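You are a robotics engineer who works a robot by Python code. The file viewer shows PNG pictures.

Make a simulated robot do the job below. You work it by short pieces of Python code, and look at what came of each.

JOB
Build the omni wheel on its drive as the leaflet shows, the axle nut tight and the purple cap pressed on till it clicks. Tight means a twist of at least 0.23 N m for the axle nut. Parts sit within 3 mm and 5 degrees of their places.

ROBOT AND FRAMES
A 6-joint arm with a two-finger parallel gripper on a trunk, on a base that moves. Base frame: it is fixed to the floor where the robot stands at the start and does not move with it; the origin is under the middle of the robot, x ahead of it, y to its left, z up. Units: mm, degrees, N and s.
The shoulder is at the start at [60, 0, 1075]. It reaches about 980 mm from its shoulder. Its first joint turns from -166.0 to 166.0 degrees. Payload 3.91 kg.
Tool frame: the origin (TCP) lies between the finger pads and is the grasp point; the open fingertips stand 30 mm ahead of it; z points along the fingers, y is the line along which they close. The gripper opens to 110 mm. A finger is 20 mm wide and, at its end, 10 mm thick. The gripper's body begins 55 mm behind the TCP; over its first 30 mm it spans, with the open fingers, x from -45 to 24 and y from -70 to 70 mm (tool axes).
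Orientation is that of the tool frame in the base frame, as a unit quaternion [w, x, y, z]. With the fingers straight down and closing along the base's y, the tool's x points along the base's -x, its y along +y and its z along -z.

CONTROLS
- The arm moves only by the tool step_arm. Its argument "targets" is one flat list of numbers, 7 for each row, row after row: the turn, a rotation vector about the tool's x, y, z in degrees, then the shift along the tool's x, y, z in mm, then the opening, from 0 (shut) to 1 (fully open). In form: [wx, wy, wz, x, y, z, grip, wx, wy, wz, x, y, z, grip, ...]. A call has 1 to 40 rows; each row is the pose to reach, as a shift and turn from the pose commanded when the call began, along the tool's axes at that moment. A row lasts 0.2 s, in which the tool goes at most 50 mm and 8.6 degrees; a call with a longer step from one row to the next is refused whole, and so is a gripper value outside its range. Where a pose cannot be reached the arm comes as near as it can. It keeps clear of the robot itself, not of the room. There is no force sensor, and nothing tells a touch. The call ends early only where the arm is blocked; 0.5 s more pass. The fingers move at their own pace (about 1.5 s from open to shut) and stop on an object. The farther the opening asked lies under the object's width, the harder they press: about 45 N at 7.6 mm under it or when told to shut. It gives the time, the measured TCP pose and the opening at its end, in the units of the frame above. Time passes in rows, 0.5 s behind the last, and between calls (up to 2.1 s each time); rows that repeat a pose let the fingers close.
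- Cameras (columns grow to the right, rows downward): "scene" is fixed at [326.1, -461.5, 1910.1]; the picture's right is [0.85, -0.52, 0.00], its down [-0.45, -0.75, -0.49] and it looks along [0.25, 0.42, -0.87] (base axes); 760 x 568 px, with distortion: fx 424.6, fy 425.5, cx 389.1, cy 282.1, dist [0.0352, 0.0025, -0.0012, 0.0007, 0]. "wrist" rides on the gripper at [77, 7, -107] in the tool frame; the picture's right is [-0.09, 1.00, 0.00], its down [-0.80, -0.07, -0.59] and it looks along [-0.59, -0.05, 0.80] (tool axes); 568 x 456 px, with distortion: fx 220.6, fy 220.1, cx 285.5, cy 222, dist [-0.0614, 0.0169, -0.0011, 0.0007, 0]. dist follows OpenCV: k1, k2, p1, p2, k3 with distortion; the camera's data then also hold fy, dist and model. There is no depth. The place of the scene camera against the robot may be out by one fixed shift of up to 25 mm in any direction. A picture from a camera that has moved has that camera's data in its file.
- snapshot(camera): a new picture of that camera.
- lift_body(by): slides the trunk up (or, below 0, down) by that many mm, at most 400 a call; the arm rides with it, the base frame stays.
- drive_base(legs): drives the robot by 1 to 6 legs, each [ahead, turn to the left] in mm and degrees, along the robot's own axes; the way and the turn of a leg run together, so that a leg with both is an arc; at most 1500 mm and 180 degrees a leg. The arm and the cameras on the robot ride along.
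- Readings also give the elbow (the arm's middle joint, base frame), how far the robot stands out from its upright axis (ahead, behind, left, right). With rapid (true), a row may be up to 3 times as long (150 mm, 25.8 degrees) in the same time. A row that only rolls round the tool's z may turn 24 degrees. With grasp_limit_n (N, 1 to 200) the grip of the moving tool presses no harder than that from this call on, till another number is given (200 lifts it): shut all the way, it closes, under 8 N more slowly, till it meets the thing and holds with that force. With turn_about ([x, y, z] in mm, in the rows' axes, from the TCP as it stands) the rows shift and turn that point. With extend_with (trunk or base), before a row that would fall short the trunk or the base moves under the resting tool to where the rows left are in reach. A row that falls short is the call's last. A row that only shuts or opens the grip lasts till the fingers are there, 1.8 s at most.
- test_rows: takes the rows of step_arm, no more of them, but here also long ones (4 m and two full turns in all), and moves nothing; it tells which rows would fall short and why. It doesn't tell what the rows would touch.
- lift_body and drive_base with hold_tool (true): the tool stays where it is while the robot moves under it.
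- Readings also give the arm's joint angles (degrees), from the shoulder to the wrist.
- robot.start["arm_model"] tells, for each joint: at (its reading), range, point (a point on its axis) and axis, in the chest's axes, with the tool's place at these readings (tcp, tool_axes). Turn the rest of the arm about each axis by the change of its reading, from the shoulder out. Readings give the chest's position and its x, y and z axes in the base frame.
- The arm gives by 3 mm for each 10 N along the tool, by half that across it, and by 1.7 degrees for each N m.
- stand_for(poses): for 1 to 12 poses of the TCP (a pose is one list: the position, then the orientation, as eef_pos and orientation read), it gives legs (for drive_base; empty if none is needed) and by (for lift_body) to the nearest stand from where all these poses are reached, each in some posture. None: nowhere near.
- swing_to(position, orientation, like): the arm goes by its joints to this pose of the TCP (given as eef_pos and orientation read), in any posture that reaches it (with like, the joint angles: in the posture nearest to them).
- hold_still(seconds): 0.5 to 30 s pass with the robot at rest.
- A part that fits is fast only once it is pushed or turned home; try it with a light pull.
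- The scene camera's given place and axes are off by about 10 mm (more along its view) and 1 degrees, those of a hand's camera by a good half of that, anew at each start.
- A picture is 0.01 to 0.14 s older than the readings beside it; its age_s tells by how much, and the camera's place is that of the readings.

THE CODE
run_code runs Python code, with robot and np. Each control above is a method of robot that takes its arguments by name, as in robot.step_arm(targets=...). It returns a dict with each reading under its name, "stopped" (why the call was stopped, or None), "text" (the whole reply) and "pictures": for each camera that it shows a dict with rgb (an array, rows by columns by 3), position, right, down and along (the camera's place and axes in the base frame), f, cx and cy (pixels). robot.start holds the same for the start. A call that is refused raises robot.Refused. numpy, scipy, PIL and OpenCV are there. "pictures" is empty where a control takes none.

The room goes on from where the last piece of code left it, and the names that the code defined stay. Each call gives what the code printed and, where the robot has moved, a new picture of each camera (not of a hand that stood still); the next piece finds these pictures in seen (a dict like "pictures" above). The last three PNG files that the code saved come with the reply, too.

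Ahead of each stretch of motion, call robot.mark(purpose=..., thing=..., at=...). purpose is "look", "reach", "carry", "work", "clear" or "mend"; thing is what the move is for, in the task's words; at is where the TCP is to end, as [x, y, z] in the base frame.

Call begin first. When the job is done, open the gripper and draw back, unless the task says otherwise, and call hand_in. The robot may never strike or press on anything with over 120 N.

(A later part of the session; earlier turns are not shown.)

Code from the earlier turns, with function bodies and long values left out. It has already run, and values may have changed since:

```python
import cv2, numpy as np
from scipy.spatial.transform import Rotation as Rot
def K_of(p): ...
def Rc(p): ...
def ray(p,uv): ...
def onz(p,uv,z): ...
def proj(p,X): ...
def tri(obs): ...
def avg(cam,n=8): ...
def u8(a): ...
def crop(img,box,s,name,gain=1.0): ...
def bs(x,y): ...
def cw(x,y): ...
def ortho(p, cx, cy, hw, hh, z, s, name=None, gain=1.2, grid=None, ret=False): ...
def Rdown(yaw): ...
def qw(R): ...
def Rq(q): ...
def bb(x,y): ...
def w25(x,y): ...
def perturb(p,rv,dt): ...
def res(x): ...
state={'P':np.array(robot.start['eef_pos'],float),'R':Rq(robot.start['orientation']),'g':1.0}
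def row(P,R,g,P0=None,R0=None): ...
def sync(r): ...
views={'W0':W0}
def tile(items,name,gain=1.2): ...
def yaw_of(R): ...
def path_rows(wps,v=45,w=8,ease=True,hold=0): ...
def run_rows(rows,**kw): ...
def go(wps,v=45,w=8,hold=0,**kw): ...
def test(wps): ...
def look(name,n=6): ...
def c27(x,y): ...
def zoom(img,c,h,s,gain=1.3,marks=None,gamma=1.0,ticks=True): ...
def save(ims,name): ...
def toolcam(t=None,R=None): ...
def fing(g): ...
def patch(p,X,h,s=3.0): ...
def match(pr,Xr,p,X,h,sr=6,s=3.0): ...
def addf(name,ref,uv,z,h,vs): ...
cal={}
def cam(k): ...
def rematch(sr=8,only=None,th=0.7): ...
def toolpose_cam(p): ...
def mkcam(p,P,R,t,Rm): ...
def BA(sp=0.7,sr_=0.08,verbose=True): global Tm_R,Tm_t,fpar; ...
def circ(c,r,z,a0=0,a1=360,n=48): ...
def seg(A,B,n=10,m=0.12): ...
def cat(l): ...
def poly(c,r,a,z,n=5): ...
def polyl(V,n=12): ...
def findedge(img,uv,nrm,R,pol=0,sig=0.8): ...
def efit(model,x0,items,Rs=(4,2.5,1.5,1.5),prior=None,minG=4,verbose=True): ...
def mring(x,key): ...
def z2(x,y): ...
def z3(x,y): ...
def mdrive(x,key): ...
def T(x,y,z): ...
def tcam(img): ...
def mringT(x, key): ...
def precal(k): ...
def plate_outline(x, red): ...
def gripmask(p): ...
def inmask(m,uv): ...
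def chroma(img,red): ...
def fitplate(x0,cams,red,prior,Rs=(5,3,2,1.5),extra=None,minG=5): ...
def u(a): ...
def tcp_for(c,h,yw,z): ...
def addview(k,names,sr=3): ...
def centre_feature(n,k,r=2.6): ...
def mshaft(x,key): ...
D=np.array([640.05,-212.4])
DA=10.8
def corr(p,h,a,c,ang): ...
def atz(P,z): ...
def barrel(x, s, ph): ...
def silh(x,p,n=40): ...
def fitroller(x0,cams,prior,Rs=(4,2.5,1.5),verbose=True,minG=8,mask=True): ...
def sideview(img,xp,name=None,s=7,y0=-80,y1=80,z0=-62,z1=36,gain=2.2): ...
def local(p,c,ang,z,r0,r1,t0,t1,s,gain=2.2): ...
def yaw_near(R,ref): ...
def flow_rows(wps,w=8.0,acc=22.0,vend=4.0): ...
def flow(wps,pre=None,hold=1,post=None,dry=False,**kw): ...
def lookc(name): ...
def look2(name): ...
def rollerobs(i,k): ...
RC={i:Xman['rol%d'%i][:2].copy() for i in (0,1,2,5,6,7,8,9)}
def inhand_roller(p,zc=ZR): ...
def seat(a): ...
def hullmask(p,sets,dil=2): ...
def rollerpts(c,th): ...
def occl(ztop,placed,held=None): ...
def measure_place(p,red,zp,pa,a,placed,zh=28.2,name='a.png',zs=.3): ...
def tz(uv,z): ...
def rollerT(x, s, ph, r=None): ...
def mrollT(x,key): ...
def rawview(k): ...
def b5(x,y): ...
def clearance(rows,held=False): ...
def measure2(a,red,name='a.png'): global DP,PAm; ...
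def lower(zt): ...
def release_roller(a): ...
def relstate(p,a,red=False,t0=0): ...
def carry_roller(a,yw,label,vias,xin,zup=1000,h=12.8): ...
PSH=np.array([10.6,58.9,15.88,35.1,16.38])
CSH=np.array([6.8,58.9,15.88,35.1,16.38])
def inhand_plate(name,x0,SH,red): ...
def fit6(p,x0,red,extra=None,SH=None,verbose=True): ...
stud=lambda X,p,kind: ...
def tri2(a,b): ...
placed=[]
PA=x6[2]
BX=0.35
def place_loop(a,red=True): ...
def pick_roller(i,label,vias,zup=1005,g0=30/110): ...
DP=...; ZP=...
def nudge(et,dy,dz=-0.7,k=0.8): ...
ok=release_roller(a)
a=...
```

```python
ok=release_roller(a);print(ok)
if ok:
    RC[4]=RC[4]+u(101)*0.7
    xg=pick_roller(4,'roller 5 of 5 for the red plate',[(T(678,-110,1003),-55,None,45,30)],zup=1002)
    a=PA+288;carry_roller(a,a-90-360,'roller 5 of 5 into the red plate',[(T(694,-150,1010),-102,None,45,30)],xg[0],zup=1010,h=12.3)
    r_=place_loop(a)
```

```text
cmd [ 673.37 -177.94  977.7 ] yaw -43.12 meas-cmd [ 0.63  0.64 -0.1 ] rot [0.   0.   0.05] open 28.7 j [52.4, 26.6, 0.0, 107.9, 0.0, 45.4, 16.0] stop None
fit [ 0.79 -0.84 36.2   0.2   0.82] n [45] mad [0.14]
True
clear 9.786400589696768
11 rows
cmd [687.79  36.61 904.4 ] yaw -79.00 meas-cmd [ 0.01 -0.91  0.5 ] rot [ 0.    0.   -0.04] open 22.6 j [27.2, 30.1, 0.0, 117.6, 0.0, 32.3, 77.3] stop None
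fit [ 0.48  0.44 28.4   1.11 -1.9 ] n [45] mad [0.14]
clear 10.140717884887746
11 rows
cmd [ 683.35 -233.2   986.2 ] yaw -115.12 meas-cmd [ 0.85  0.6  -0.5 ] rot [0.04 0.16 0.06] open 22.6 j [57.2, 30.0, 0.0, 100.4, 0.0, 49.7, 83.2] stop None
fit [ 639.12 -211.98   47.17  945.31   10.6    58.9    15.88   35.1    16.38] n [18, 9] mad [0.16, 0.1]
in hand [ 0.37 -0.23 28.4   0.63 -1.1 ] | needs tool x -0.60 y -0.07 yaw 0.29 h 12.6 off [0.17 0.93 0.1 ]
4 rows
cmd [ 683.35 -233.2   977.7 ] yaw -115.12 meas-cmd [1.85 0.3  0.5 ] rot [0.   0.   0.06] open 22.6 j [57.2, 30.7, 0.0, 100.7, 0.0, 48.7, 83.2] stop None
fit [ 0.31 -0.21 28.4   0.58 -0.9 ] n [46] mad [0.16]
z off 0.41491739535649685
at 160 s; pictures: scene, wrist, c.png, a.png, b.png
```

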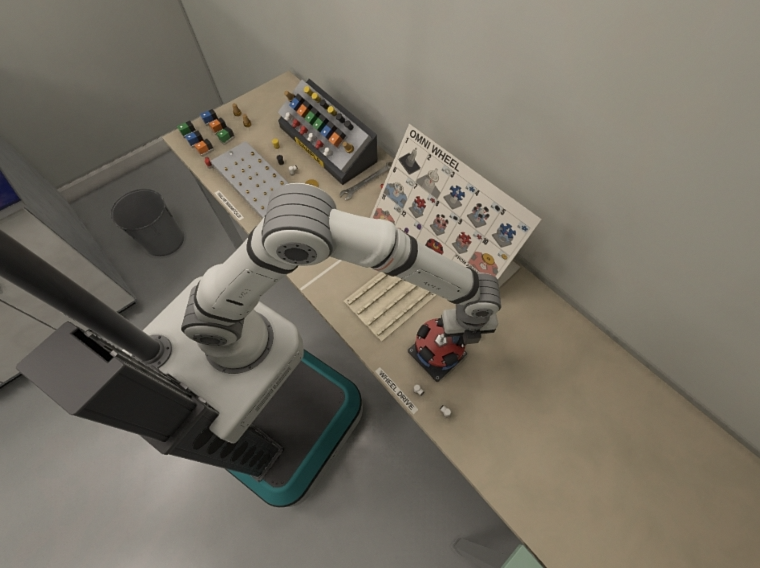

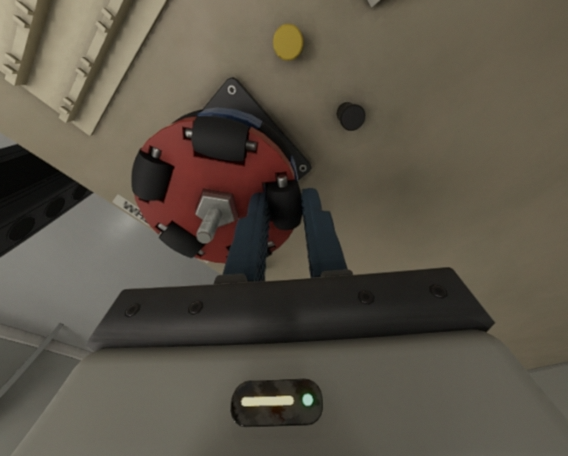

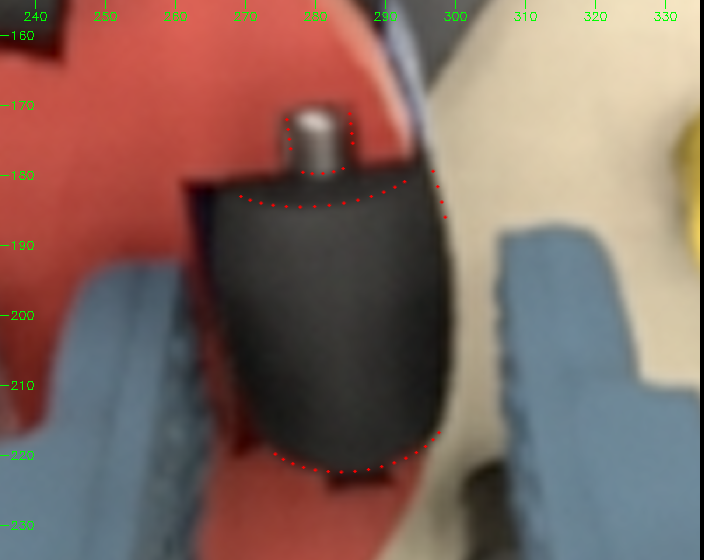

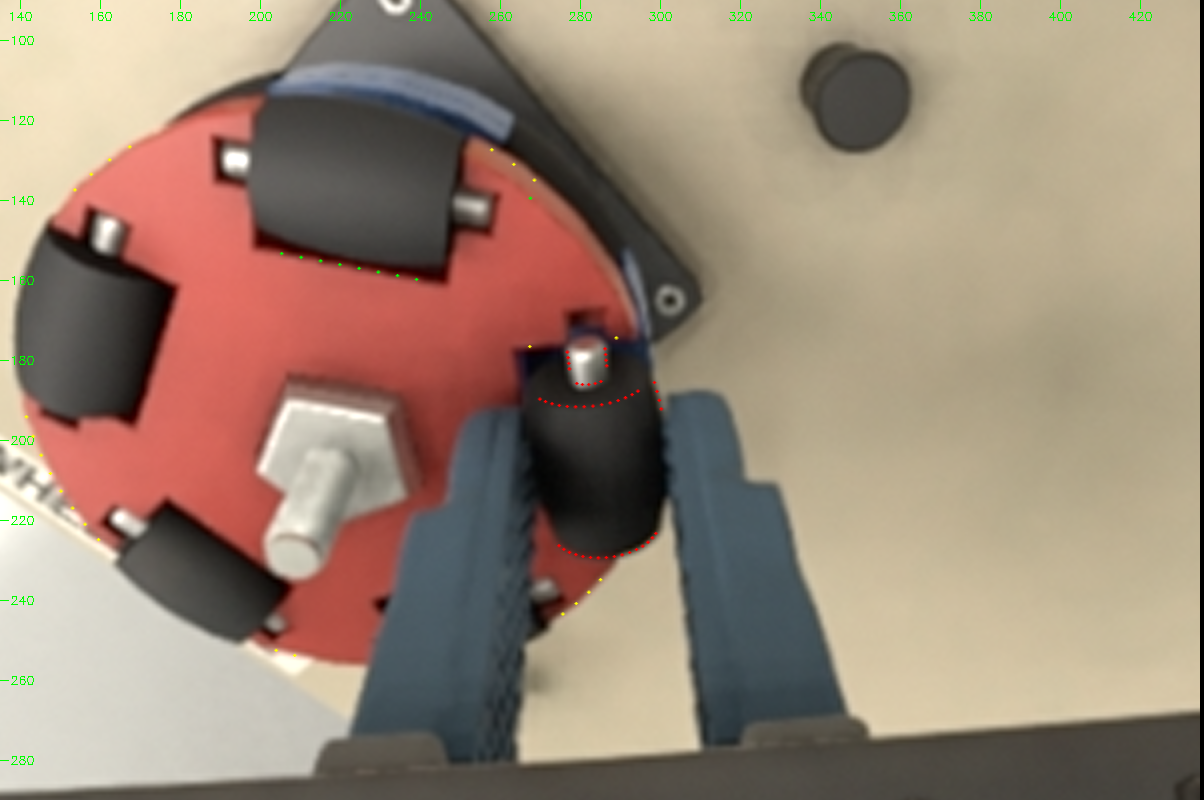

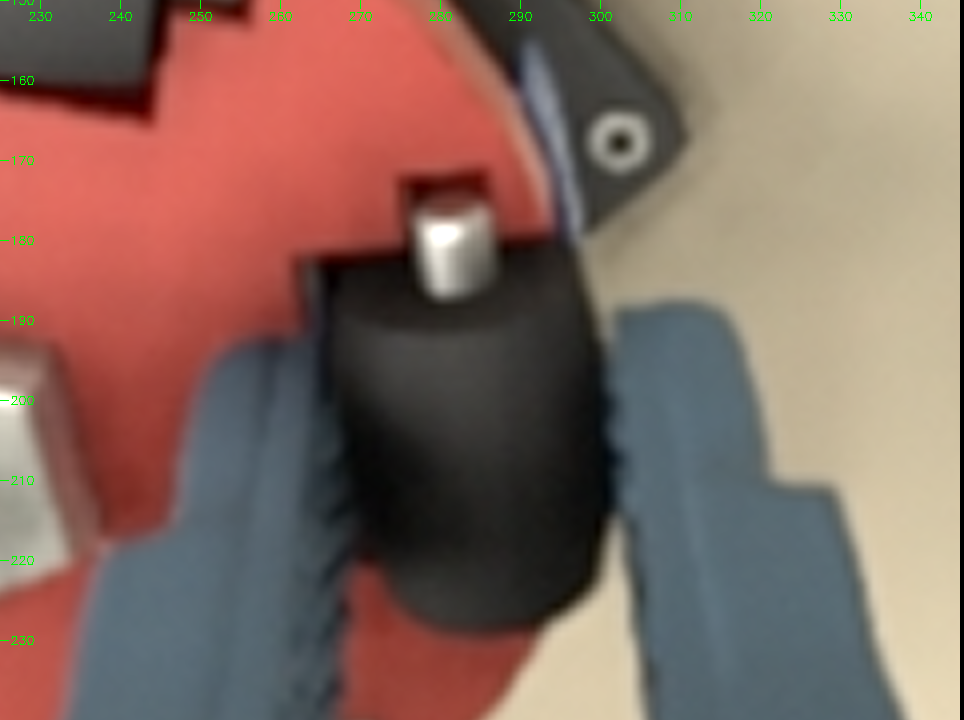

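```python
ok=release_roller(a);print(ok)
views['R10']=rawview('s');cal['R10']=cal['s']
p=addview('R10',['s3','s4','blk','yel2','trc','trc3'],4)
xs10=fitplate(np.r_[DP,PA,ZP,PSH],[p],True,[5,5,5,2,.1,.03,.03,.03,.03],Rs=(3,2,1.5),extra=occl(ZP,placed),minG=4)
xrc=fitplate(np.r_[555,276,11,866.3,CSH],[cal[k] for k in ('W2','WB','W1')],True,[10,10,20,3,.1,.03,.03,.03,.03],Rs=(8,5,3,1.5))
save([ortho(cal['W2'],555,276,75,75,866,4,grid=25,gain=1.5),zoom(cal['W2']['rgb'],proj(cal['W2'],[xrc[0],xrc[1],866]),65,4.6,1.5,fitplate.pts(0))],'a.png')
save([ortho(cal['W1'],530,370,160,140,866,2.6,grid=25,gain=1.5),ortho(cal['W0'],530,370,130,140,866,2.6,grid=25,gain=1.5)],'b.png')
```

```text
cmd [ 683.35 -233.2   977.7 ] yaw -115.12 meas-cmd [1.95 0.3  0.1 ] rot [0.04 0.16 0.06] open 28.5 j [57.2, 30.7, 0.0, 100.7, 0.0, 48.7, 83.2] stop None
fit [-0.93 -0.56 36.2   1.05  0.91] n [46] mad [0.16]
True
R10 tool [ 684.3  -233.27  978.29] yaw -114.97 off [ 0.95 -0.07  0.59] n ['s3', 's4', 'trc', 'yel2', 'blk', 'trc3']
fit [ 639.56 -212.7    47.26  945.64   10.6    58.9    15.88   35.1    16.38] n [23, 12] mad [0.22, 0.13]
fit [555.65 274.75 -13.23 865.81   6.77  58.87  15.88  35.1   16.38] n [97, 45, 28, 11, 124, 48] mad [0.18, 0.13, 0.38, 0.07, 0.16, 0.34]
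at 161 s; pictures: scene, wrist, c.png, a.png, b.png
```

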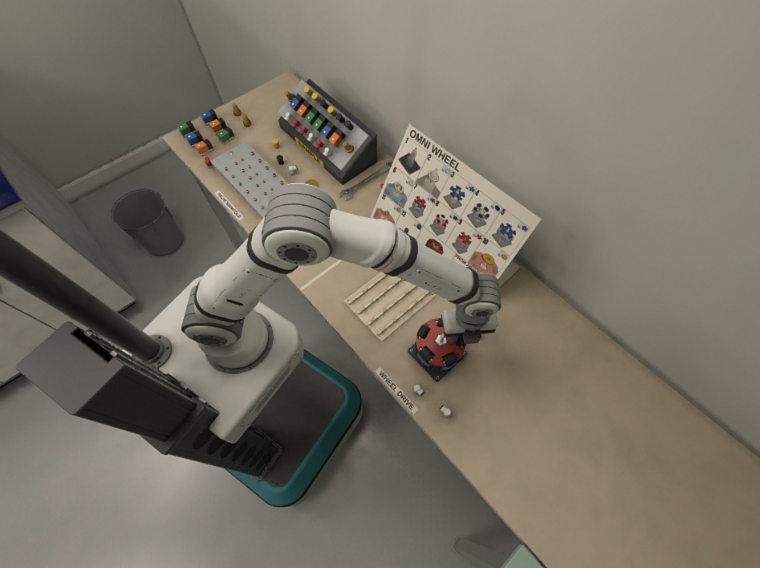

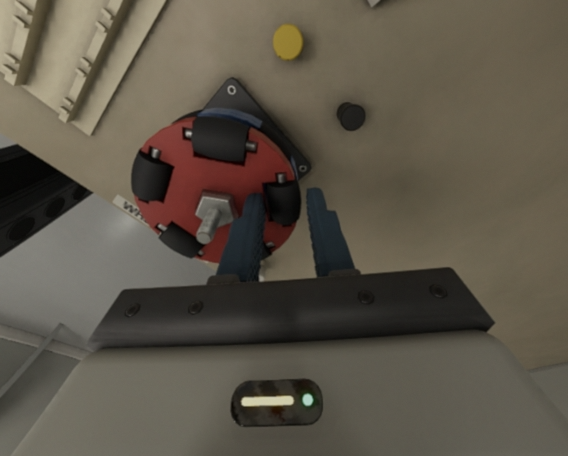

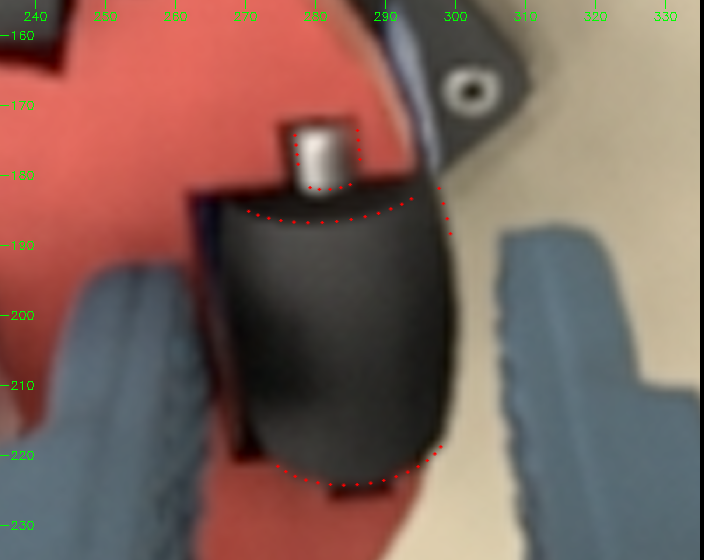

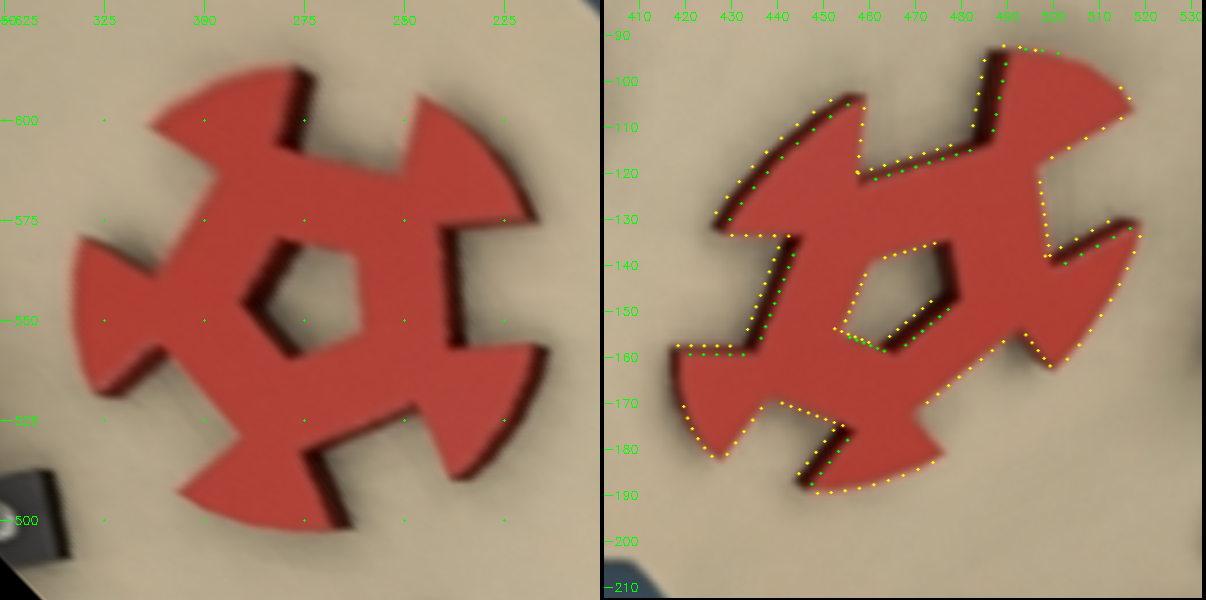

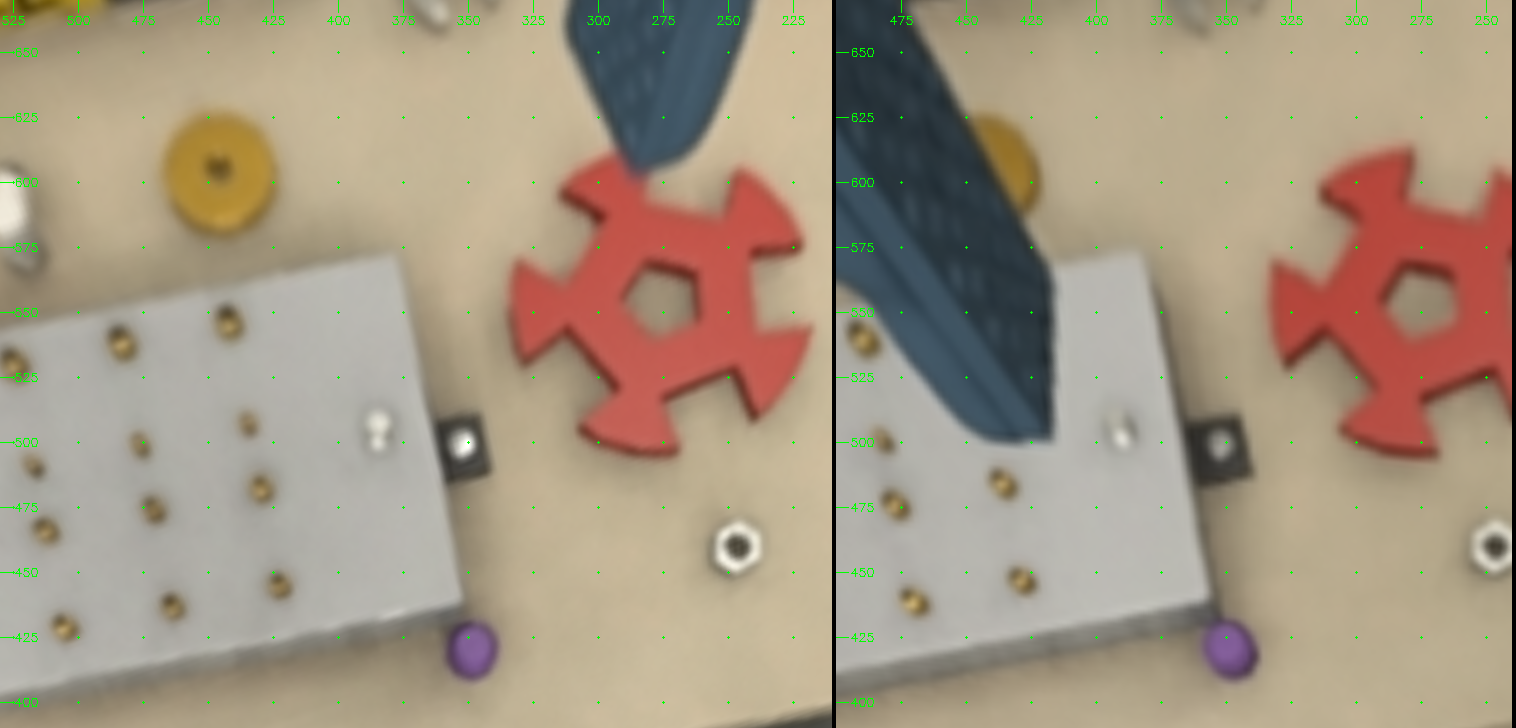

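```python
off=np.array([1.0,0.4,0.0])
yc=xrc[2]+216+90-360; gc=xrc[:2]+u(yc+90)*11.9
robot.mark(purpose='reach',thing='red cover plate',at=[float(gc[0]),float(gc[1]),893])
P=state['P'].copy()
wps=[(atz(P,1012),None,0.28,25,14),(T(680,-140,1018),-106,0.4,45,35),(T(*gc,965)-off,yc,0.95,48,25),(T(*gc,925)-off,yc,0.95,18)]
print(clearance(flow(wps,dry=True)))
flow(wps,hold=1)
p=look2('K1')
xc2=fitplate(np.r_[xrc[:4],CSH],[p],True,[20,20,20,.5,.1,.03,.03,.03,.03]);print(p['tool'][0]-state['P'])
save(zoom(p['rgb'],(285,185),(150,100),4.5,1.6,fitplate.pts(0)),'b.png')
```

```text
9.205487868813647
16 rows
cmd [565.62 278.96 925.  ] yaw -67.23 meas-cmd [ 1.38 -0.66  0.2 ] rot [ 0.03 -0.16  0.07] open 103.7 j [-8.4, 22.6, 0.0, 126.8, -0.1, 30.4, 101.2] stop None
fit [554.9  274.93 -13.38 865.19   6.78  58.9   15.84  35.1   16.39] n [100, 31] mad [0.11, 0.24]
[ 0.38 -0.12 -0.18]
at 164 s; pictures: scene, wrist, b.png
```

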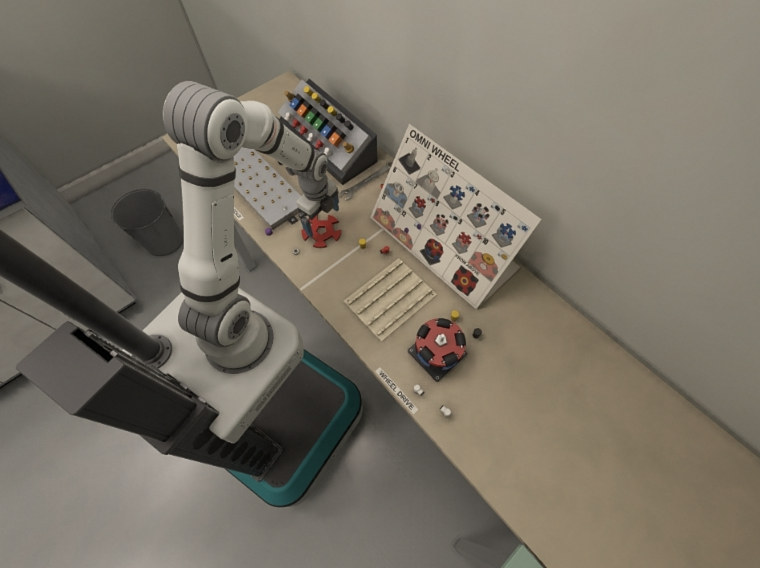

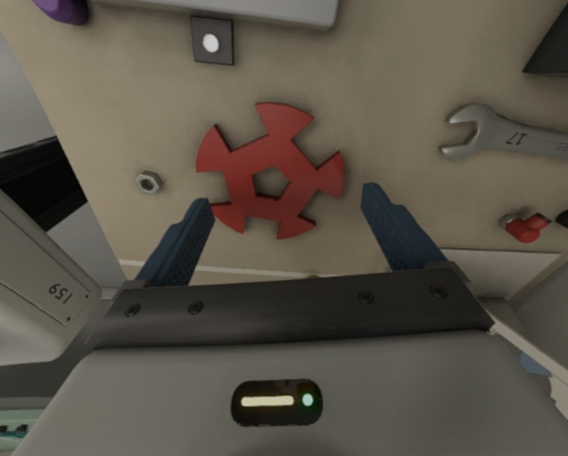

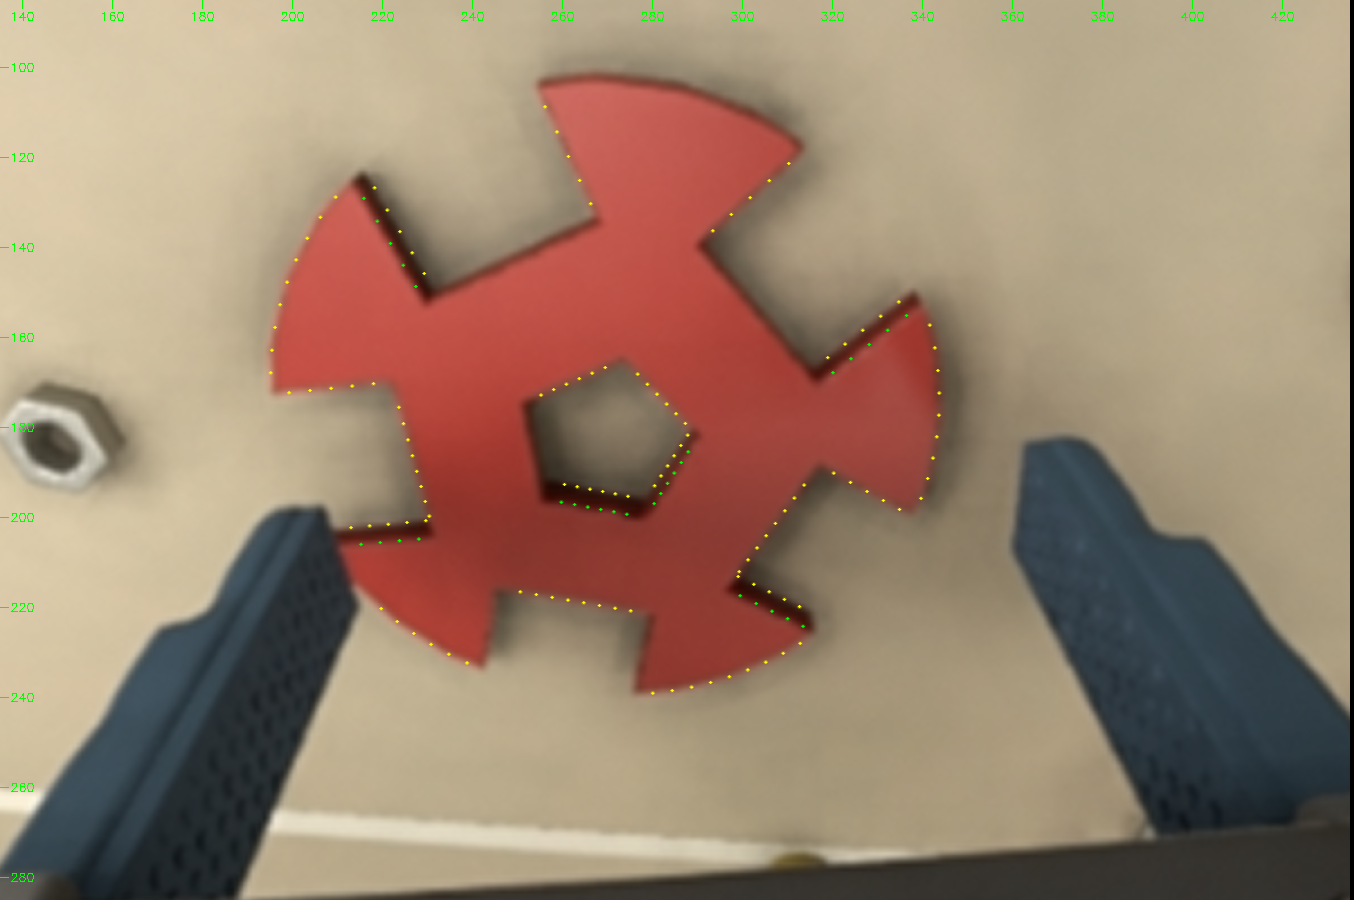

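```python
off=p['tool'][0]-state['P']
gc=xc2[:2]+u(yc+90)*11.9;Pg=atz(T(*gc,0)-off,892.4)
flow([(Pg,yc,None,12)],hold=0,post=[0.0],grasp_limit_n=45)
hb,ab=inhand_plate('K2',xc2,CSH,True)
if 92<state['r']['opening']<95.5:
    ab=(ab+216+180)%360-180;RA=47.2;yw=(RA+144-ab+180)%360-180;off=np.array([0.8,0.7,0.2]);print(ab,yw)
    Pt=tcp_for(D,hb,yw,991)-off
    robot.mark(purpose='carry',thing='red cover plate onto the shaft',at=[float(Pt[0]),float(Pt[1]),984])
    P=state['P'].copy()
    flow([(atz(P,905),None,None,8),(atz(P,960),None,None,30,25),(T(625,-80,1026),yw+3,None,45,40),(atz(Pt,1026),yw,None,35,6),(Pt,yw,None,15)],hold=1)
    p=lookc('K3')
    p=addview('K3',['s2','s3','trc','yel2','blk','lab3','trc3','el1'])
    P,R=p['tool'];hc=P+R.apply(hb);print('hole as gripped',hc,yaw_of(R)+ab)
    x6=fit6(p,np.r_[hc[:2],yaw_of(R)+ab,hc[2],0,0],True,stud,CSH)
    xs_=efit(lambda x,key: circ(x,x[2],980.5,n=24),[640.1,-212.4,4.5],[(0,p,p['rgb'])],Rs=(2,1.2,1))
    save(zoom(p['rgb'],(270,185),(100,90),6,1.6,fit6.pts),'b.png')
```

```text
4 rows
cmd [565.49 279.66 892.4 ] yaw -67.23 meas-cmd [ 2.21  1.04 -0.3 ] rot [-0.06 -0.1   0.07] open 92.9 j [-8.5, 27.0, 0.0, 127.1, -0.2, 25.8, 101.3] stop None
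fit [555.67 276.2  -13.25 864.76   6.85  58.9   15.86  35.1   16.64] n [87, 41] mad [0.14, 0.15]
in hand [ -0.32 -12.14  26.8 ] 53.90327538403259
-90.09672461596739 -78.70327538403262
19 rows
cmd [ 651.09 -210.41  990.8 ] yaw -78.70 meas-cmd [ 2.21  0.11 -0.4 ] rot [-0.09  0.07  0.15] open 92.9 j [56.8, 25.1, 0.0, 107.9, -0.2, 46.9, 47.3] stop None
K3 tool [ 652.69 -210.28  990.02] yaw -78.61 off [ 1.6   0.13 -0.78] n ['s2', 's3', 'el1', 'trc', 'yel2', 'blk', 'lab3', 'trc3']
hole as gripped [ 640.82 -213.04  963.24] -168.70543683495214
fit [ 640.93 -213.1  -168.75  963.21   -0.21    0.3 ] n [93, 34] mad [0.21, 0.22]
fit [ 640.47 -211.78    4.5 ] n [22] mad [0.12]
at 170 s; pictures: scene, wrist, b.png
```

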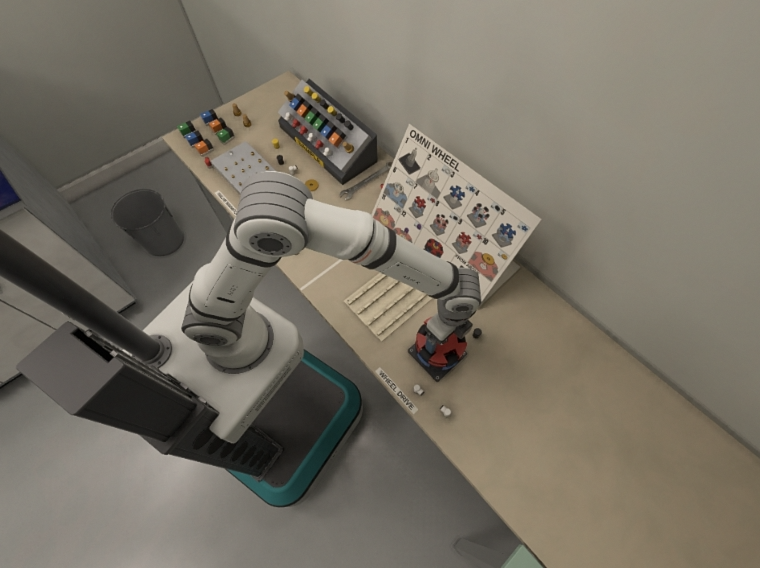

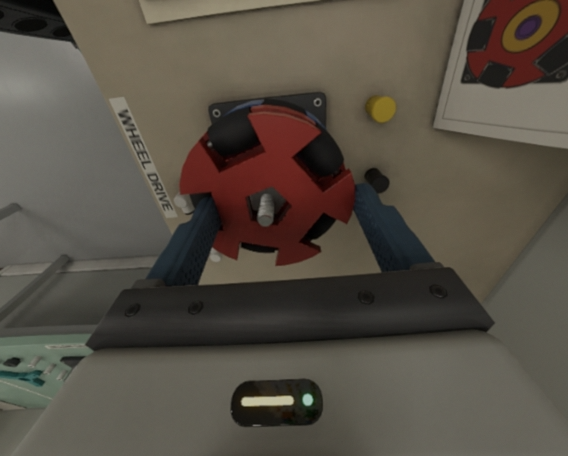

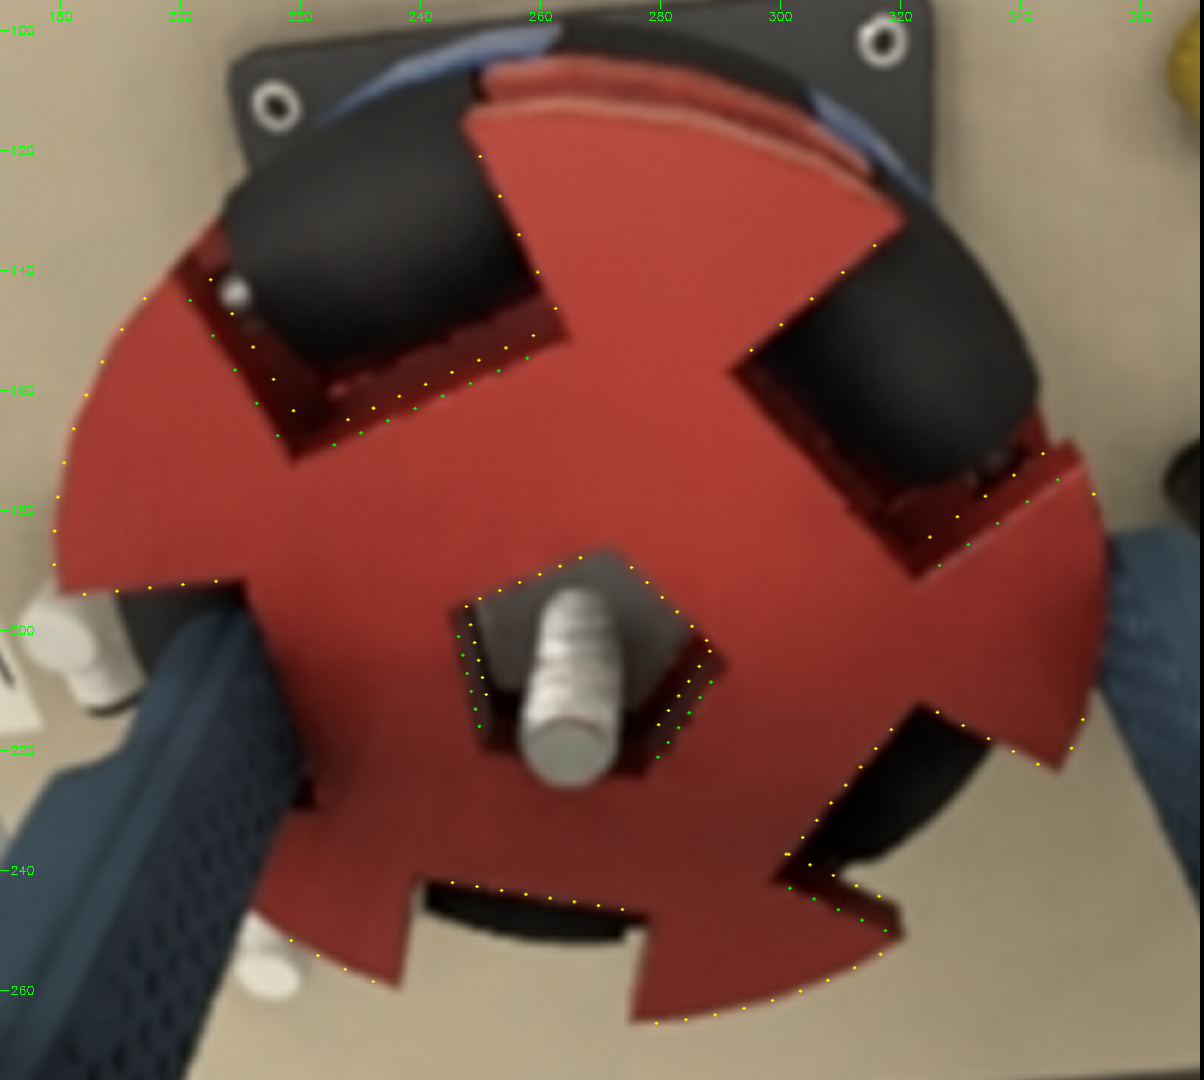

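```python
P=state['P'].copy()+[-0.85,0.75,-0.8]
run_rows([(P,state['R'],state['g'])])
p=lookc('K4');p=addview('K4',['s2','s3','trc','yel2','blk','lab3','trc3','el1'])
P_,R=p['tool'];hc=P_+R.apply(hb);print('hole',hc,yaw_of(R)+ab)
e=np.array([639.9,-212.3])-hc[:2];print(e)
if np.linalg.norm(e)<0.9:
    P=P+np.r_[e*0.6,0]
    flow([(atz(P,984.3),None,None,1.8)],hold=0,post=[99/110])
    p=lookc('K5');p=addview('K5',['s2','s3','trc','yel2','blk','lab3','trc3','el1'])
    x6=fit6(p,np.r_[639.9,-212.3,47.2,953,0,0],True,occl(953,placed),CSH)
    save(zoom(p['rgb'],(270,185),(100,90),6,1.8,fit6.pts),'b.png')
```

```text
cmd [ 650.24 -209.66  990.  ] yaw -78.70 meas-cmd [1.06 0.36 1.6 ] rot [0.   0.   0.15] open 92.9 j [56.8, 25.0, 0.0, 108.3, -0.2, 46.7, 47.3] stop None
K4 tool [ 651.22 -209.3   990.14] yaw -78.62 off [0.98 0.36 0.14] n ['s2', 's3', 'el1', 'trc', 'yel2', 'blk', 'lab3', 'trc3']
hole [ 639.38 -212.07  963.35] -168.71446541784428
[ 0.52 -0.23]
5 rows
cmd [ 650.55 -209.8   984.3 ] yaw -78.70 meas-cmd [0.35 0.1  1.8 ] rot [-0.32 -0.03  0.15] open 98.9 j [56.7, 25.4, 0.0, 108.5, -0.4, 46.0, 47.5] stop None
no match blk K5 0.51
K5 tool [ 651.12 -209.03  984.96] yaw -78.57 off [0.56 0.77 0.66] n ['s2', 's3', 'el1', 'trc', 'yel2', 'lab3', 'trc3']
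fit [ 640.54 -211.21   47.56  955.62    2.14   -2.09] n [19, 15] mad [0.39, 0.21]
at 172 s; pictures: scene, wrist, b.png
```

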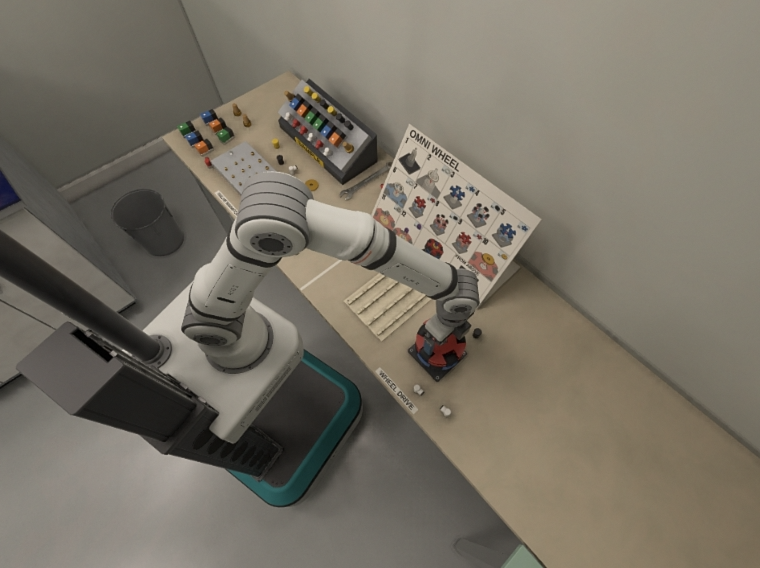

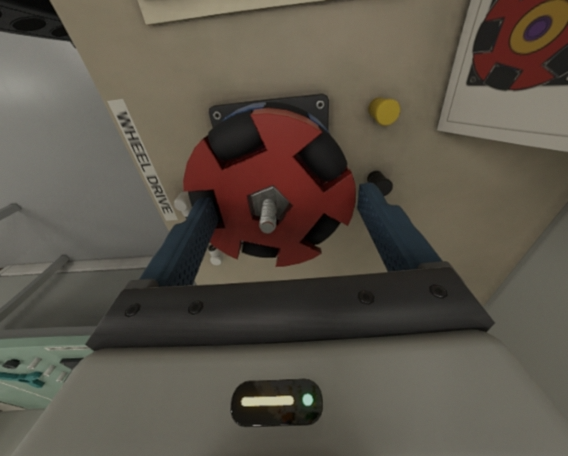

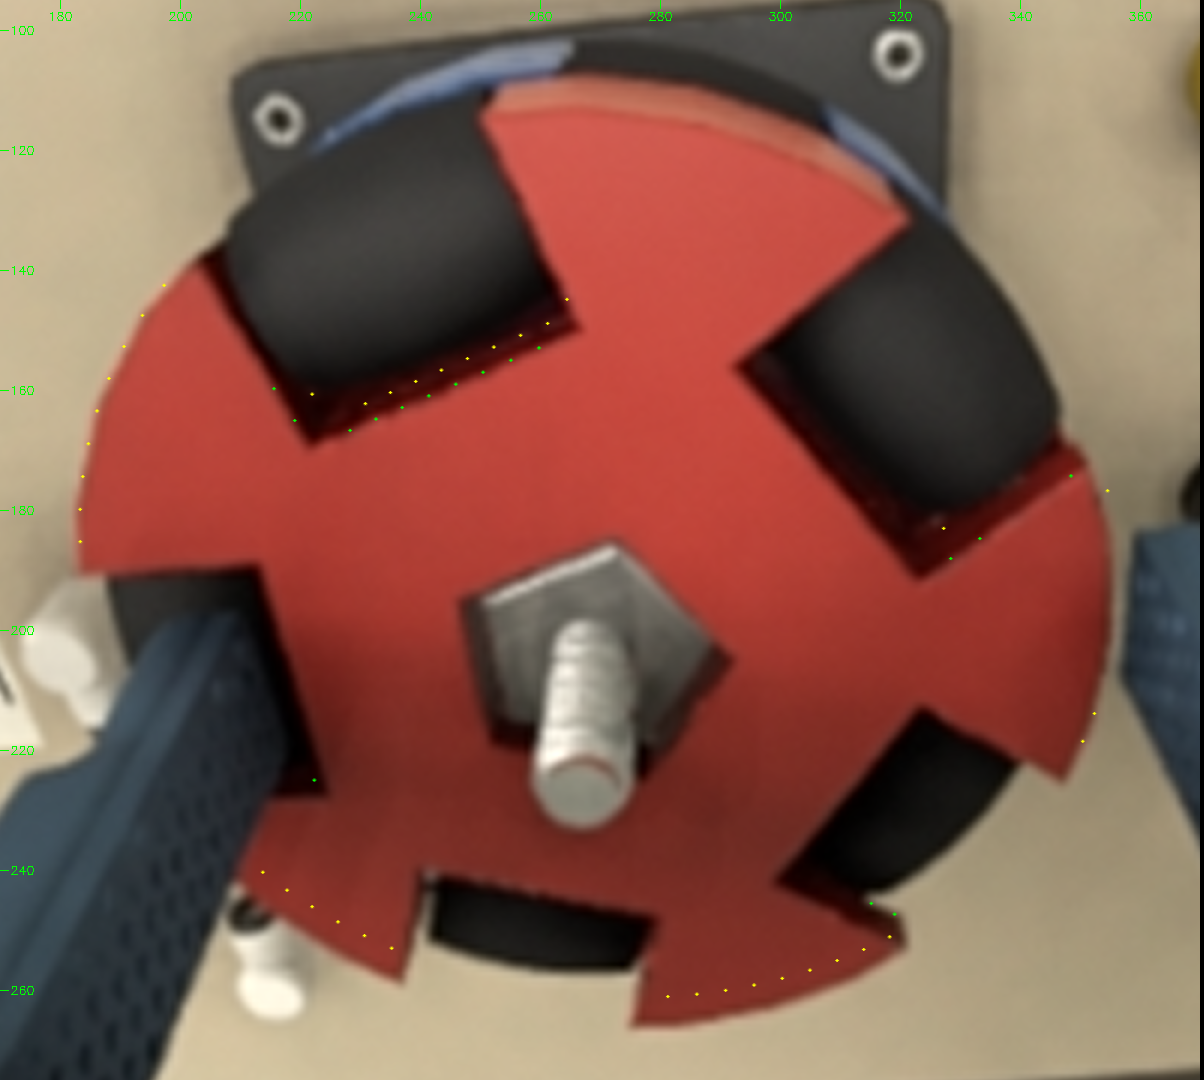

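```python
p=cal['K5']
sh=lambda X,p_,k: inmask(hullmask(p_,[np.vstack([circ(D,5.5,954)[0],circ(D,5.5,981)[0]]),poly(D,17.5,DA,955)]),proj(p_,X))
x6=np.r_[639.9,-212.3,47.2,956.5,-2,-1]
for it in range(3): x6=fit6(p,x6,True,sh,CSH)
Rm=Rot.from_rotvec(np.radians([x6[4],x6[5],0]))
for k in range(5):
    a_=47.2+72*k
    print('notch',a_,[round(float(Rm.apply(np.r_[u(a_)*48.5+u(a_+90)*t,-6.8])[2]+x6[3]),1) for t in (-16,16)],'spoke',a_+36,round(float(Rm.apply(np.r_[u(a_+36)*58.9,-6.8])[2]+x6[3]),1))
save(zoom(p['rgb'],(270,185),(100,90),6,1.8,fit6.pts),'b.png')
S3=avg('scene',8);save(zoom(S3['rgb'],(441,345),40,12,1.7),'a.png')
for k in ('K4','K5'):
    q=cal[k];print(k,q['tool'][0])
save([local(cal['R10'],xs10,xs10[2]+72*k,941.9+10,30,66,-26,26,7,2.0) for k in range(5)],'c.png')
```

```text
fit [ 640.   -211.97   47.03  956.66   -2.17   -2.2 ] n [81, 24] mad [0.24, 0.16]
fit [ 640.   -211.97   47.03  956.66   -2.17   -2.2 ] n [81, 24] mad [0.24, 0.16]
fit [ 640.   -211.97   47.03  956.66   -2.17   -2.2 ] n [81, 24] mad [0.24, 0.16]
notch 47.2 [950.6, 948.9] spoke 83.2 947.9
notch 119.2 [947.6, 947.1] spoke 155.2 946.9
notch 191.2 [947.7, 949.1] spoke 227.2 950.0
notch 263.2 [950.8, 952.2] spoke 299.2 952.9
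notch 335.2 [952.6, 952.0] spoke 371.2 951.7
K4 [ 651.18 -209.29  990.16]
K5 [ 651.12 -209.03  984.96]
at 172 s; pictures: b.png, a.png, c.png
```

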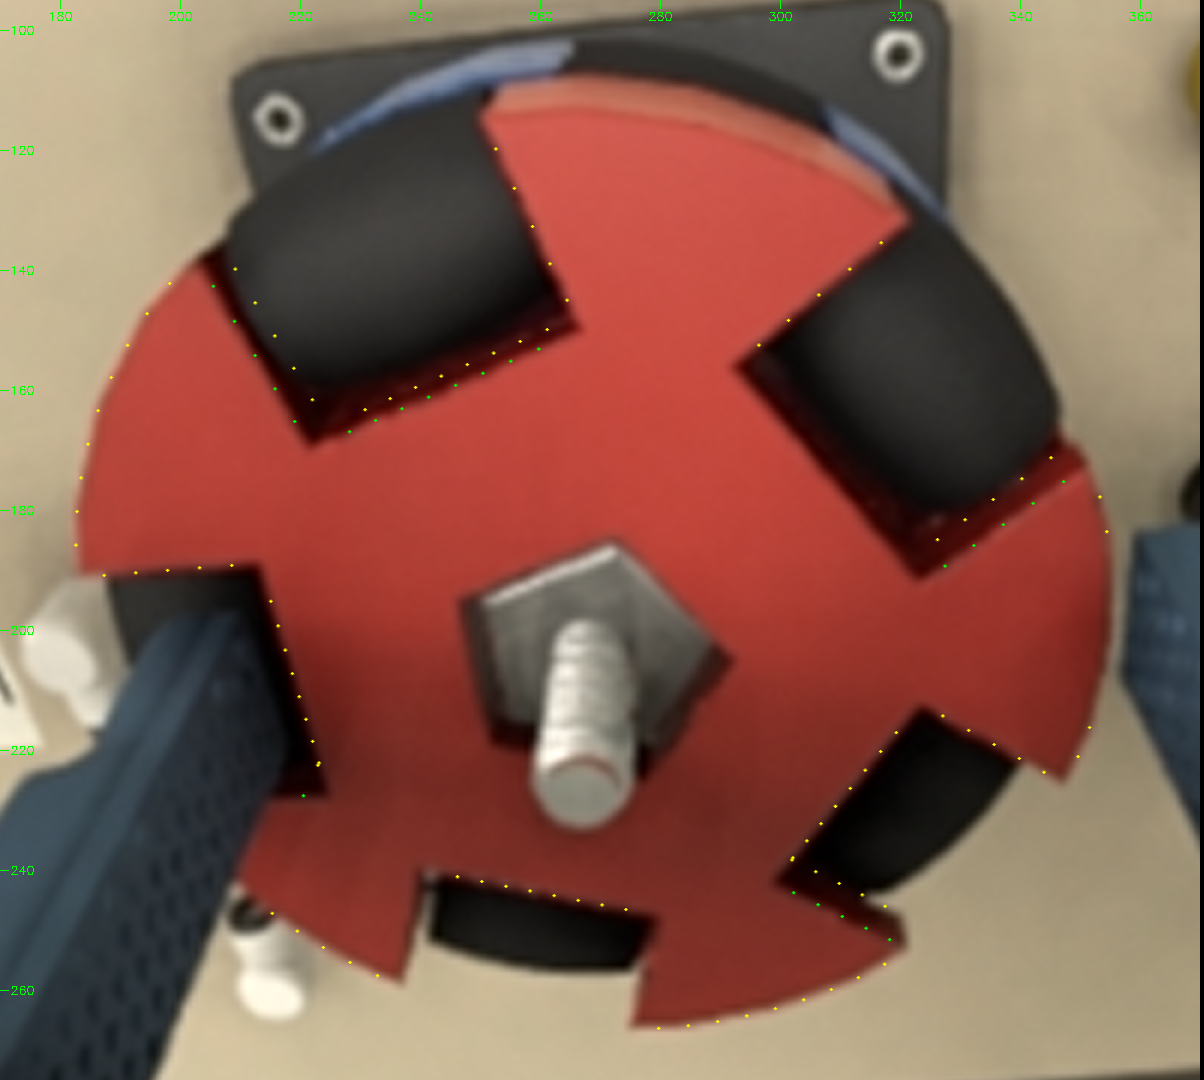

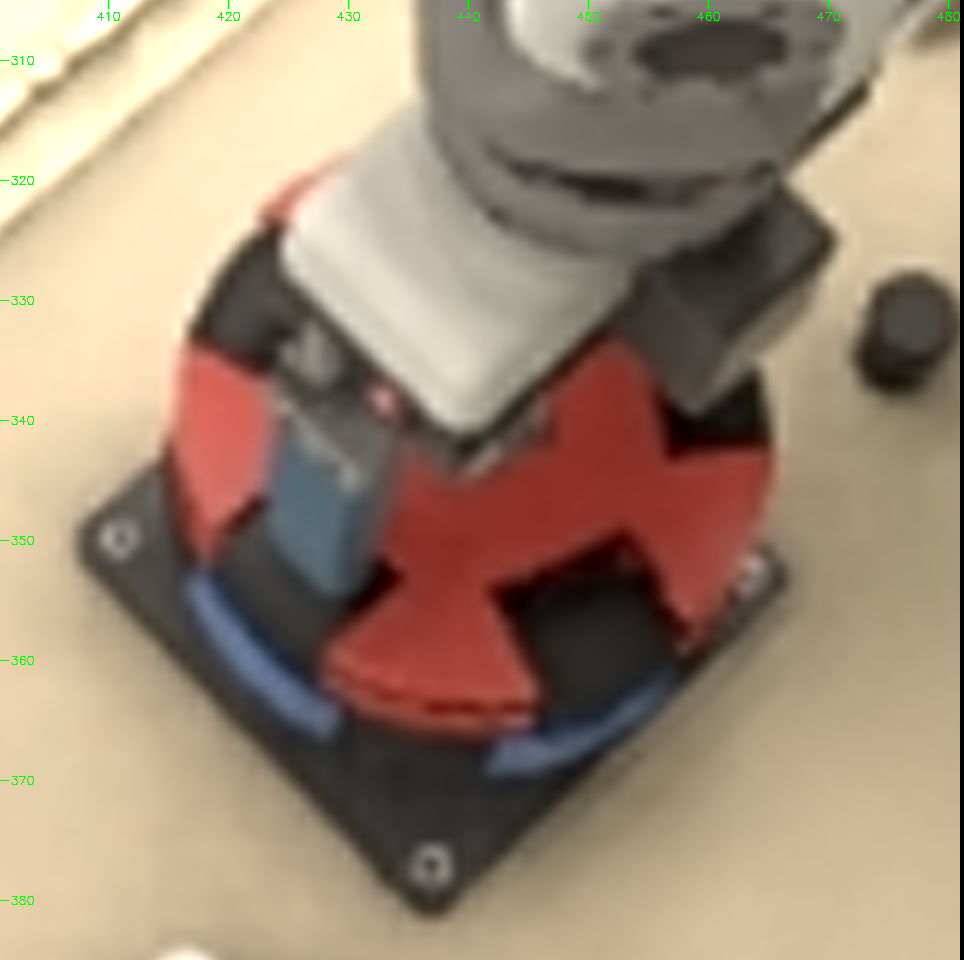

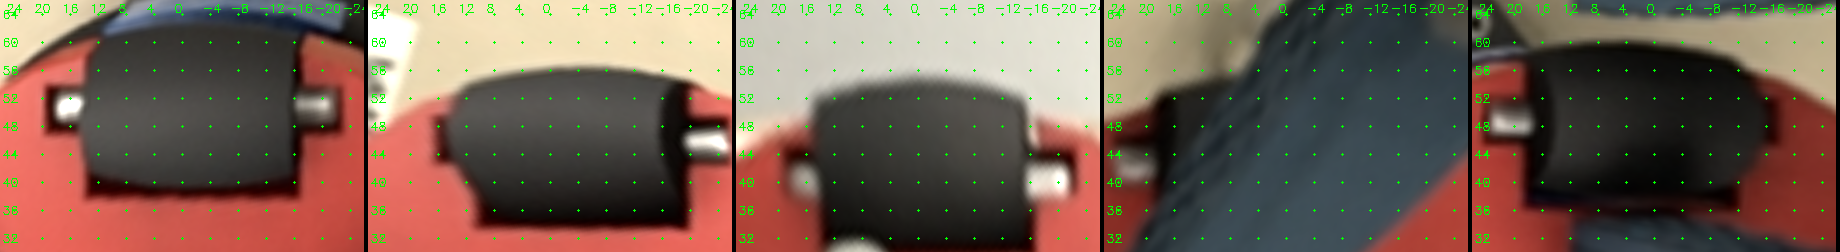

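```python
robot.mark(purpose='mend',thing='red cover plate resting on a roller end',at=[651,-210,984.5])
P=state['P'].copy();R=state['R'];yw=state['yaw']
def about(P,c,d):
    v=Rot.from_euler('z',d,degrees=True).apply(P-np.r_[c,P[2]]);return np.r_[c,P[2]]+v
P1=P+[0.5,0,0];P2=about(P+[0.5,-0.9,0],D,-0.8)
run_rows([(P1,R,99/110),(P1,R,0.0),(P1,R,0.0),(P2,Rdown(yw-0.8),0.0),(P2,Rdown(yw-0.8),0.0),(P2,Rdown(yw-0.8),99/110)],grasp_limit_n=10)
state['yaw']=yw-0.8
p=lookc('K6');p=addview('K6',['s2','s3','trc','yel2','lab3','trc3','el1'])
xa=fit6(p,np.r_[639.9,-212.3,47.0,953.3,0,0],True,sh,CSH);pa_=fit6.pts
xb_=fit6(p,x6,True,sh,CSH)
save(zoom(p['rgb'],(270,185),(100,90),6,1.8,pa_),'b.png')
```

```text
cmd [ 651.08 -210.85  984.3 ] yaw -79.50 meas-cmd [2.02 0.65 1.5 ] rot [-0.18  0.15 -0.2 ] open 98.9 j [56.8, 25.7, 0.0, 108.1, -0.3, 46.3, 48.6] stop None
K6 tool [ 652.44 -209.9   985.07] yaw -79.67 off [1.36 0.95 0.77] n ['s2', 's3', 'el1', 'trc', 'yel2', 'lab3', 'trc3']
fit [ 640.17 -212.49   46.36  953.45   -0.11    0.12] n [80, 24] mad [0.2, 0.15]
fit [ 640.17 -212.49   46.36  953.46   -0.11    0.12] n [80, 24] mad [0.2, 0.15]
at 174 s; pictures: scene, wrist, b.png
```

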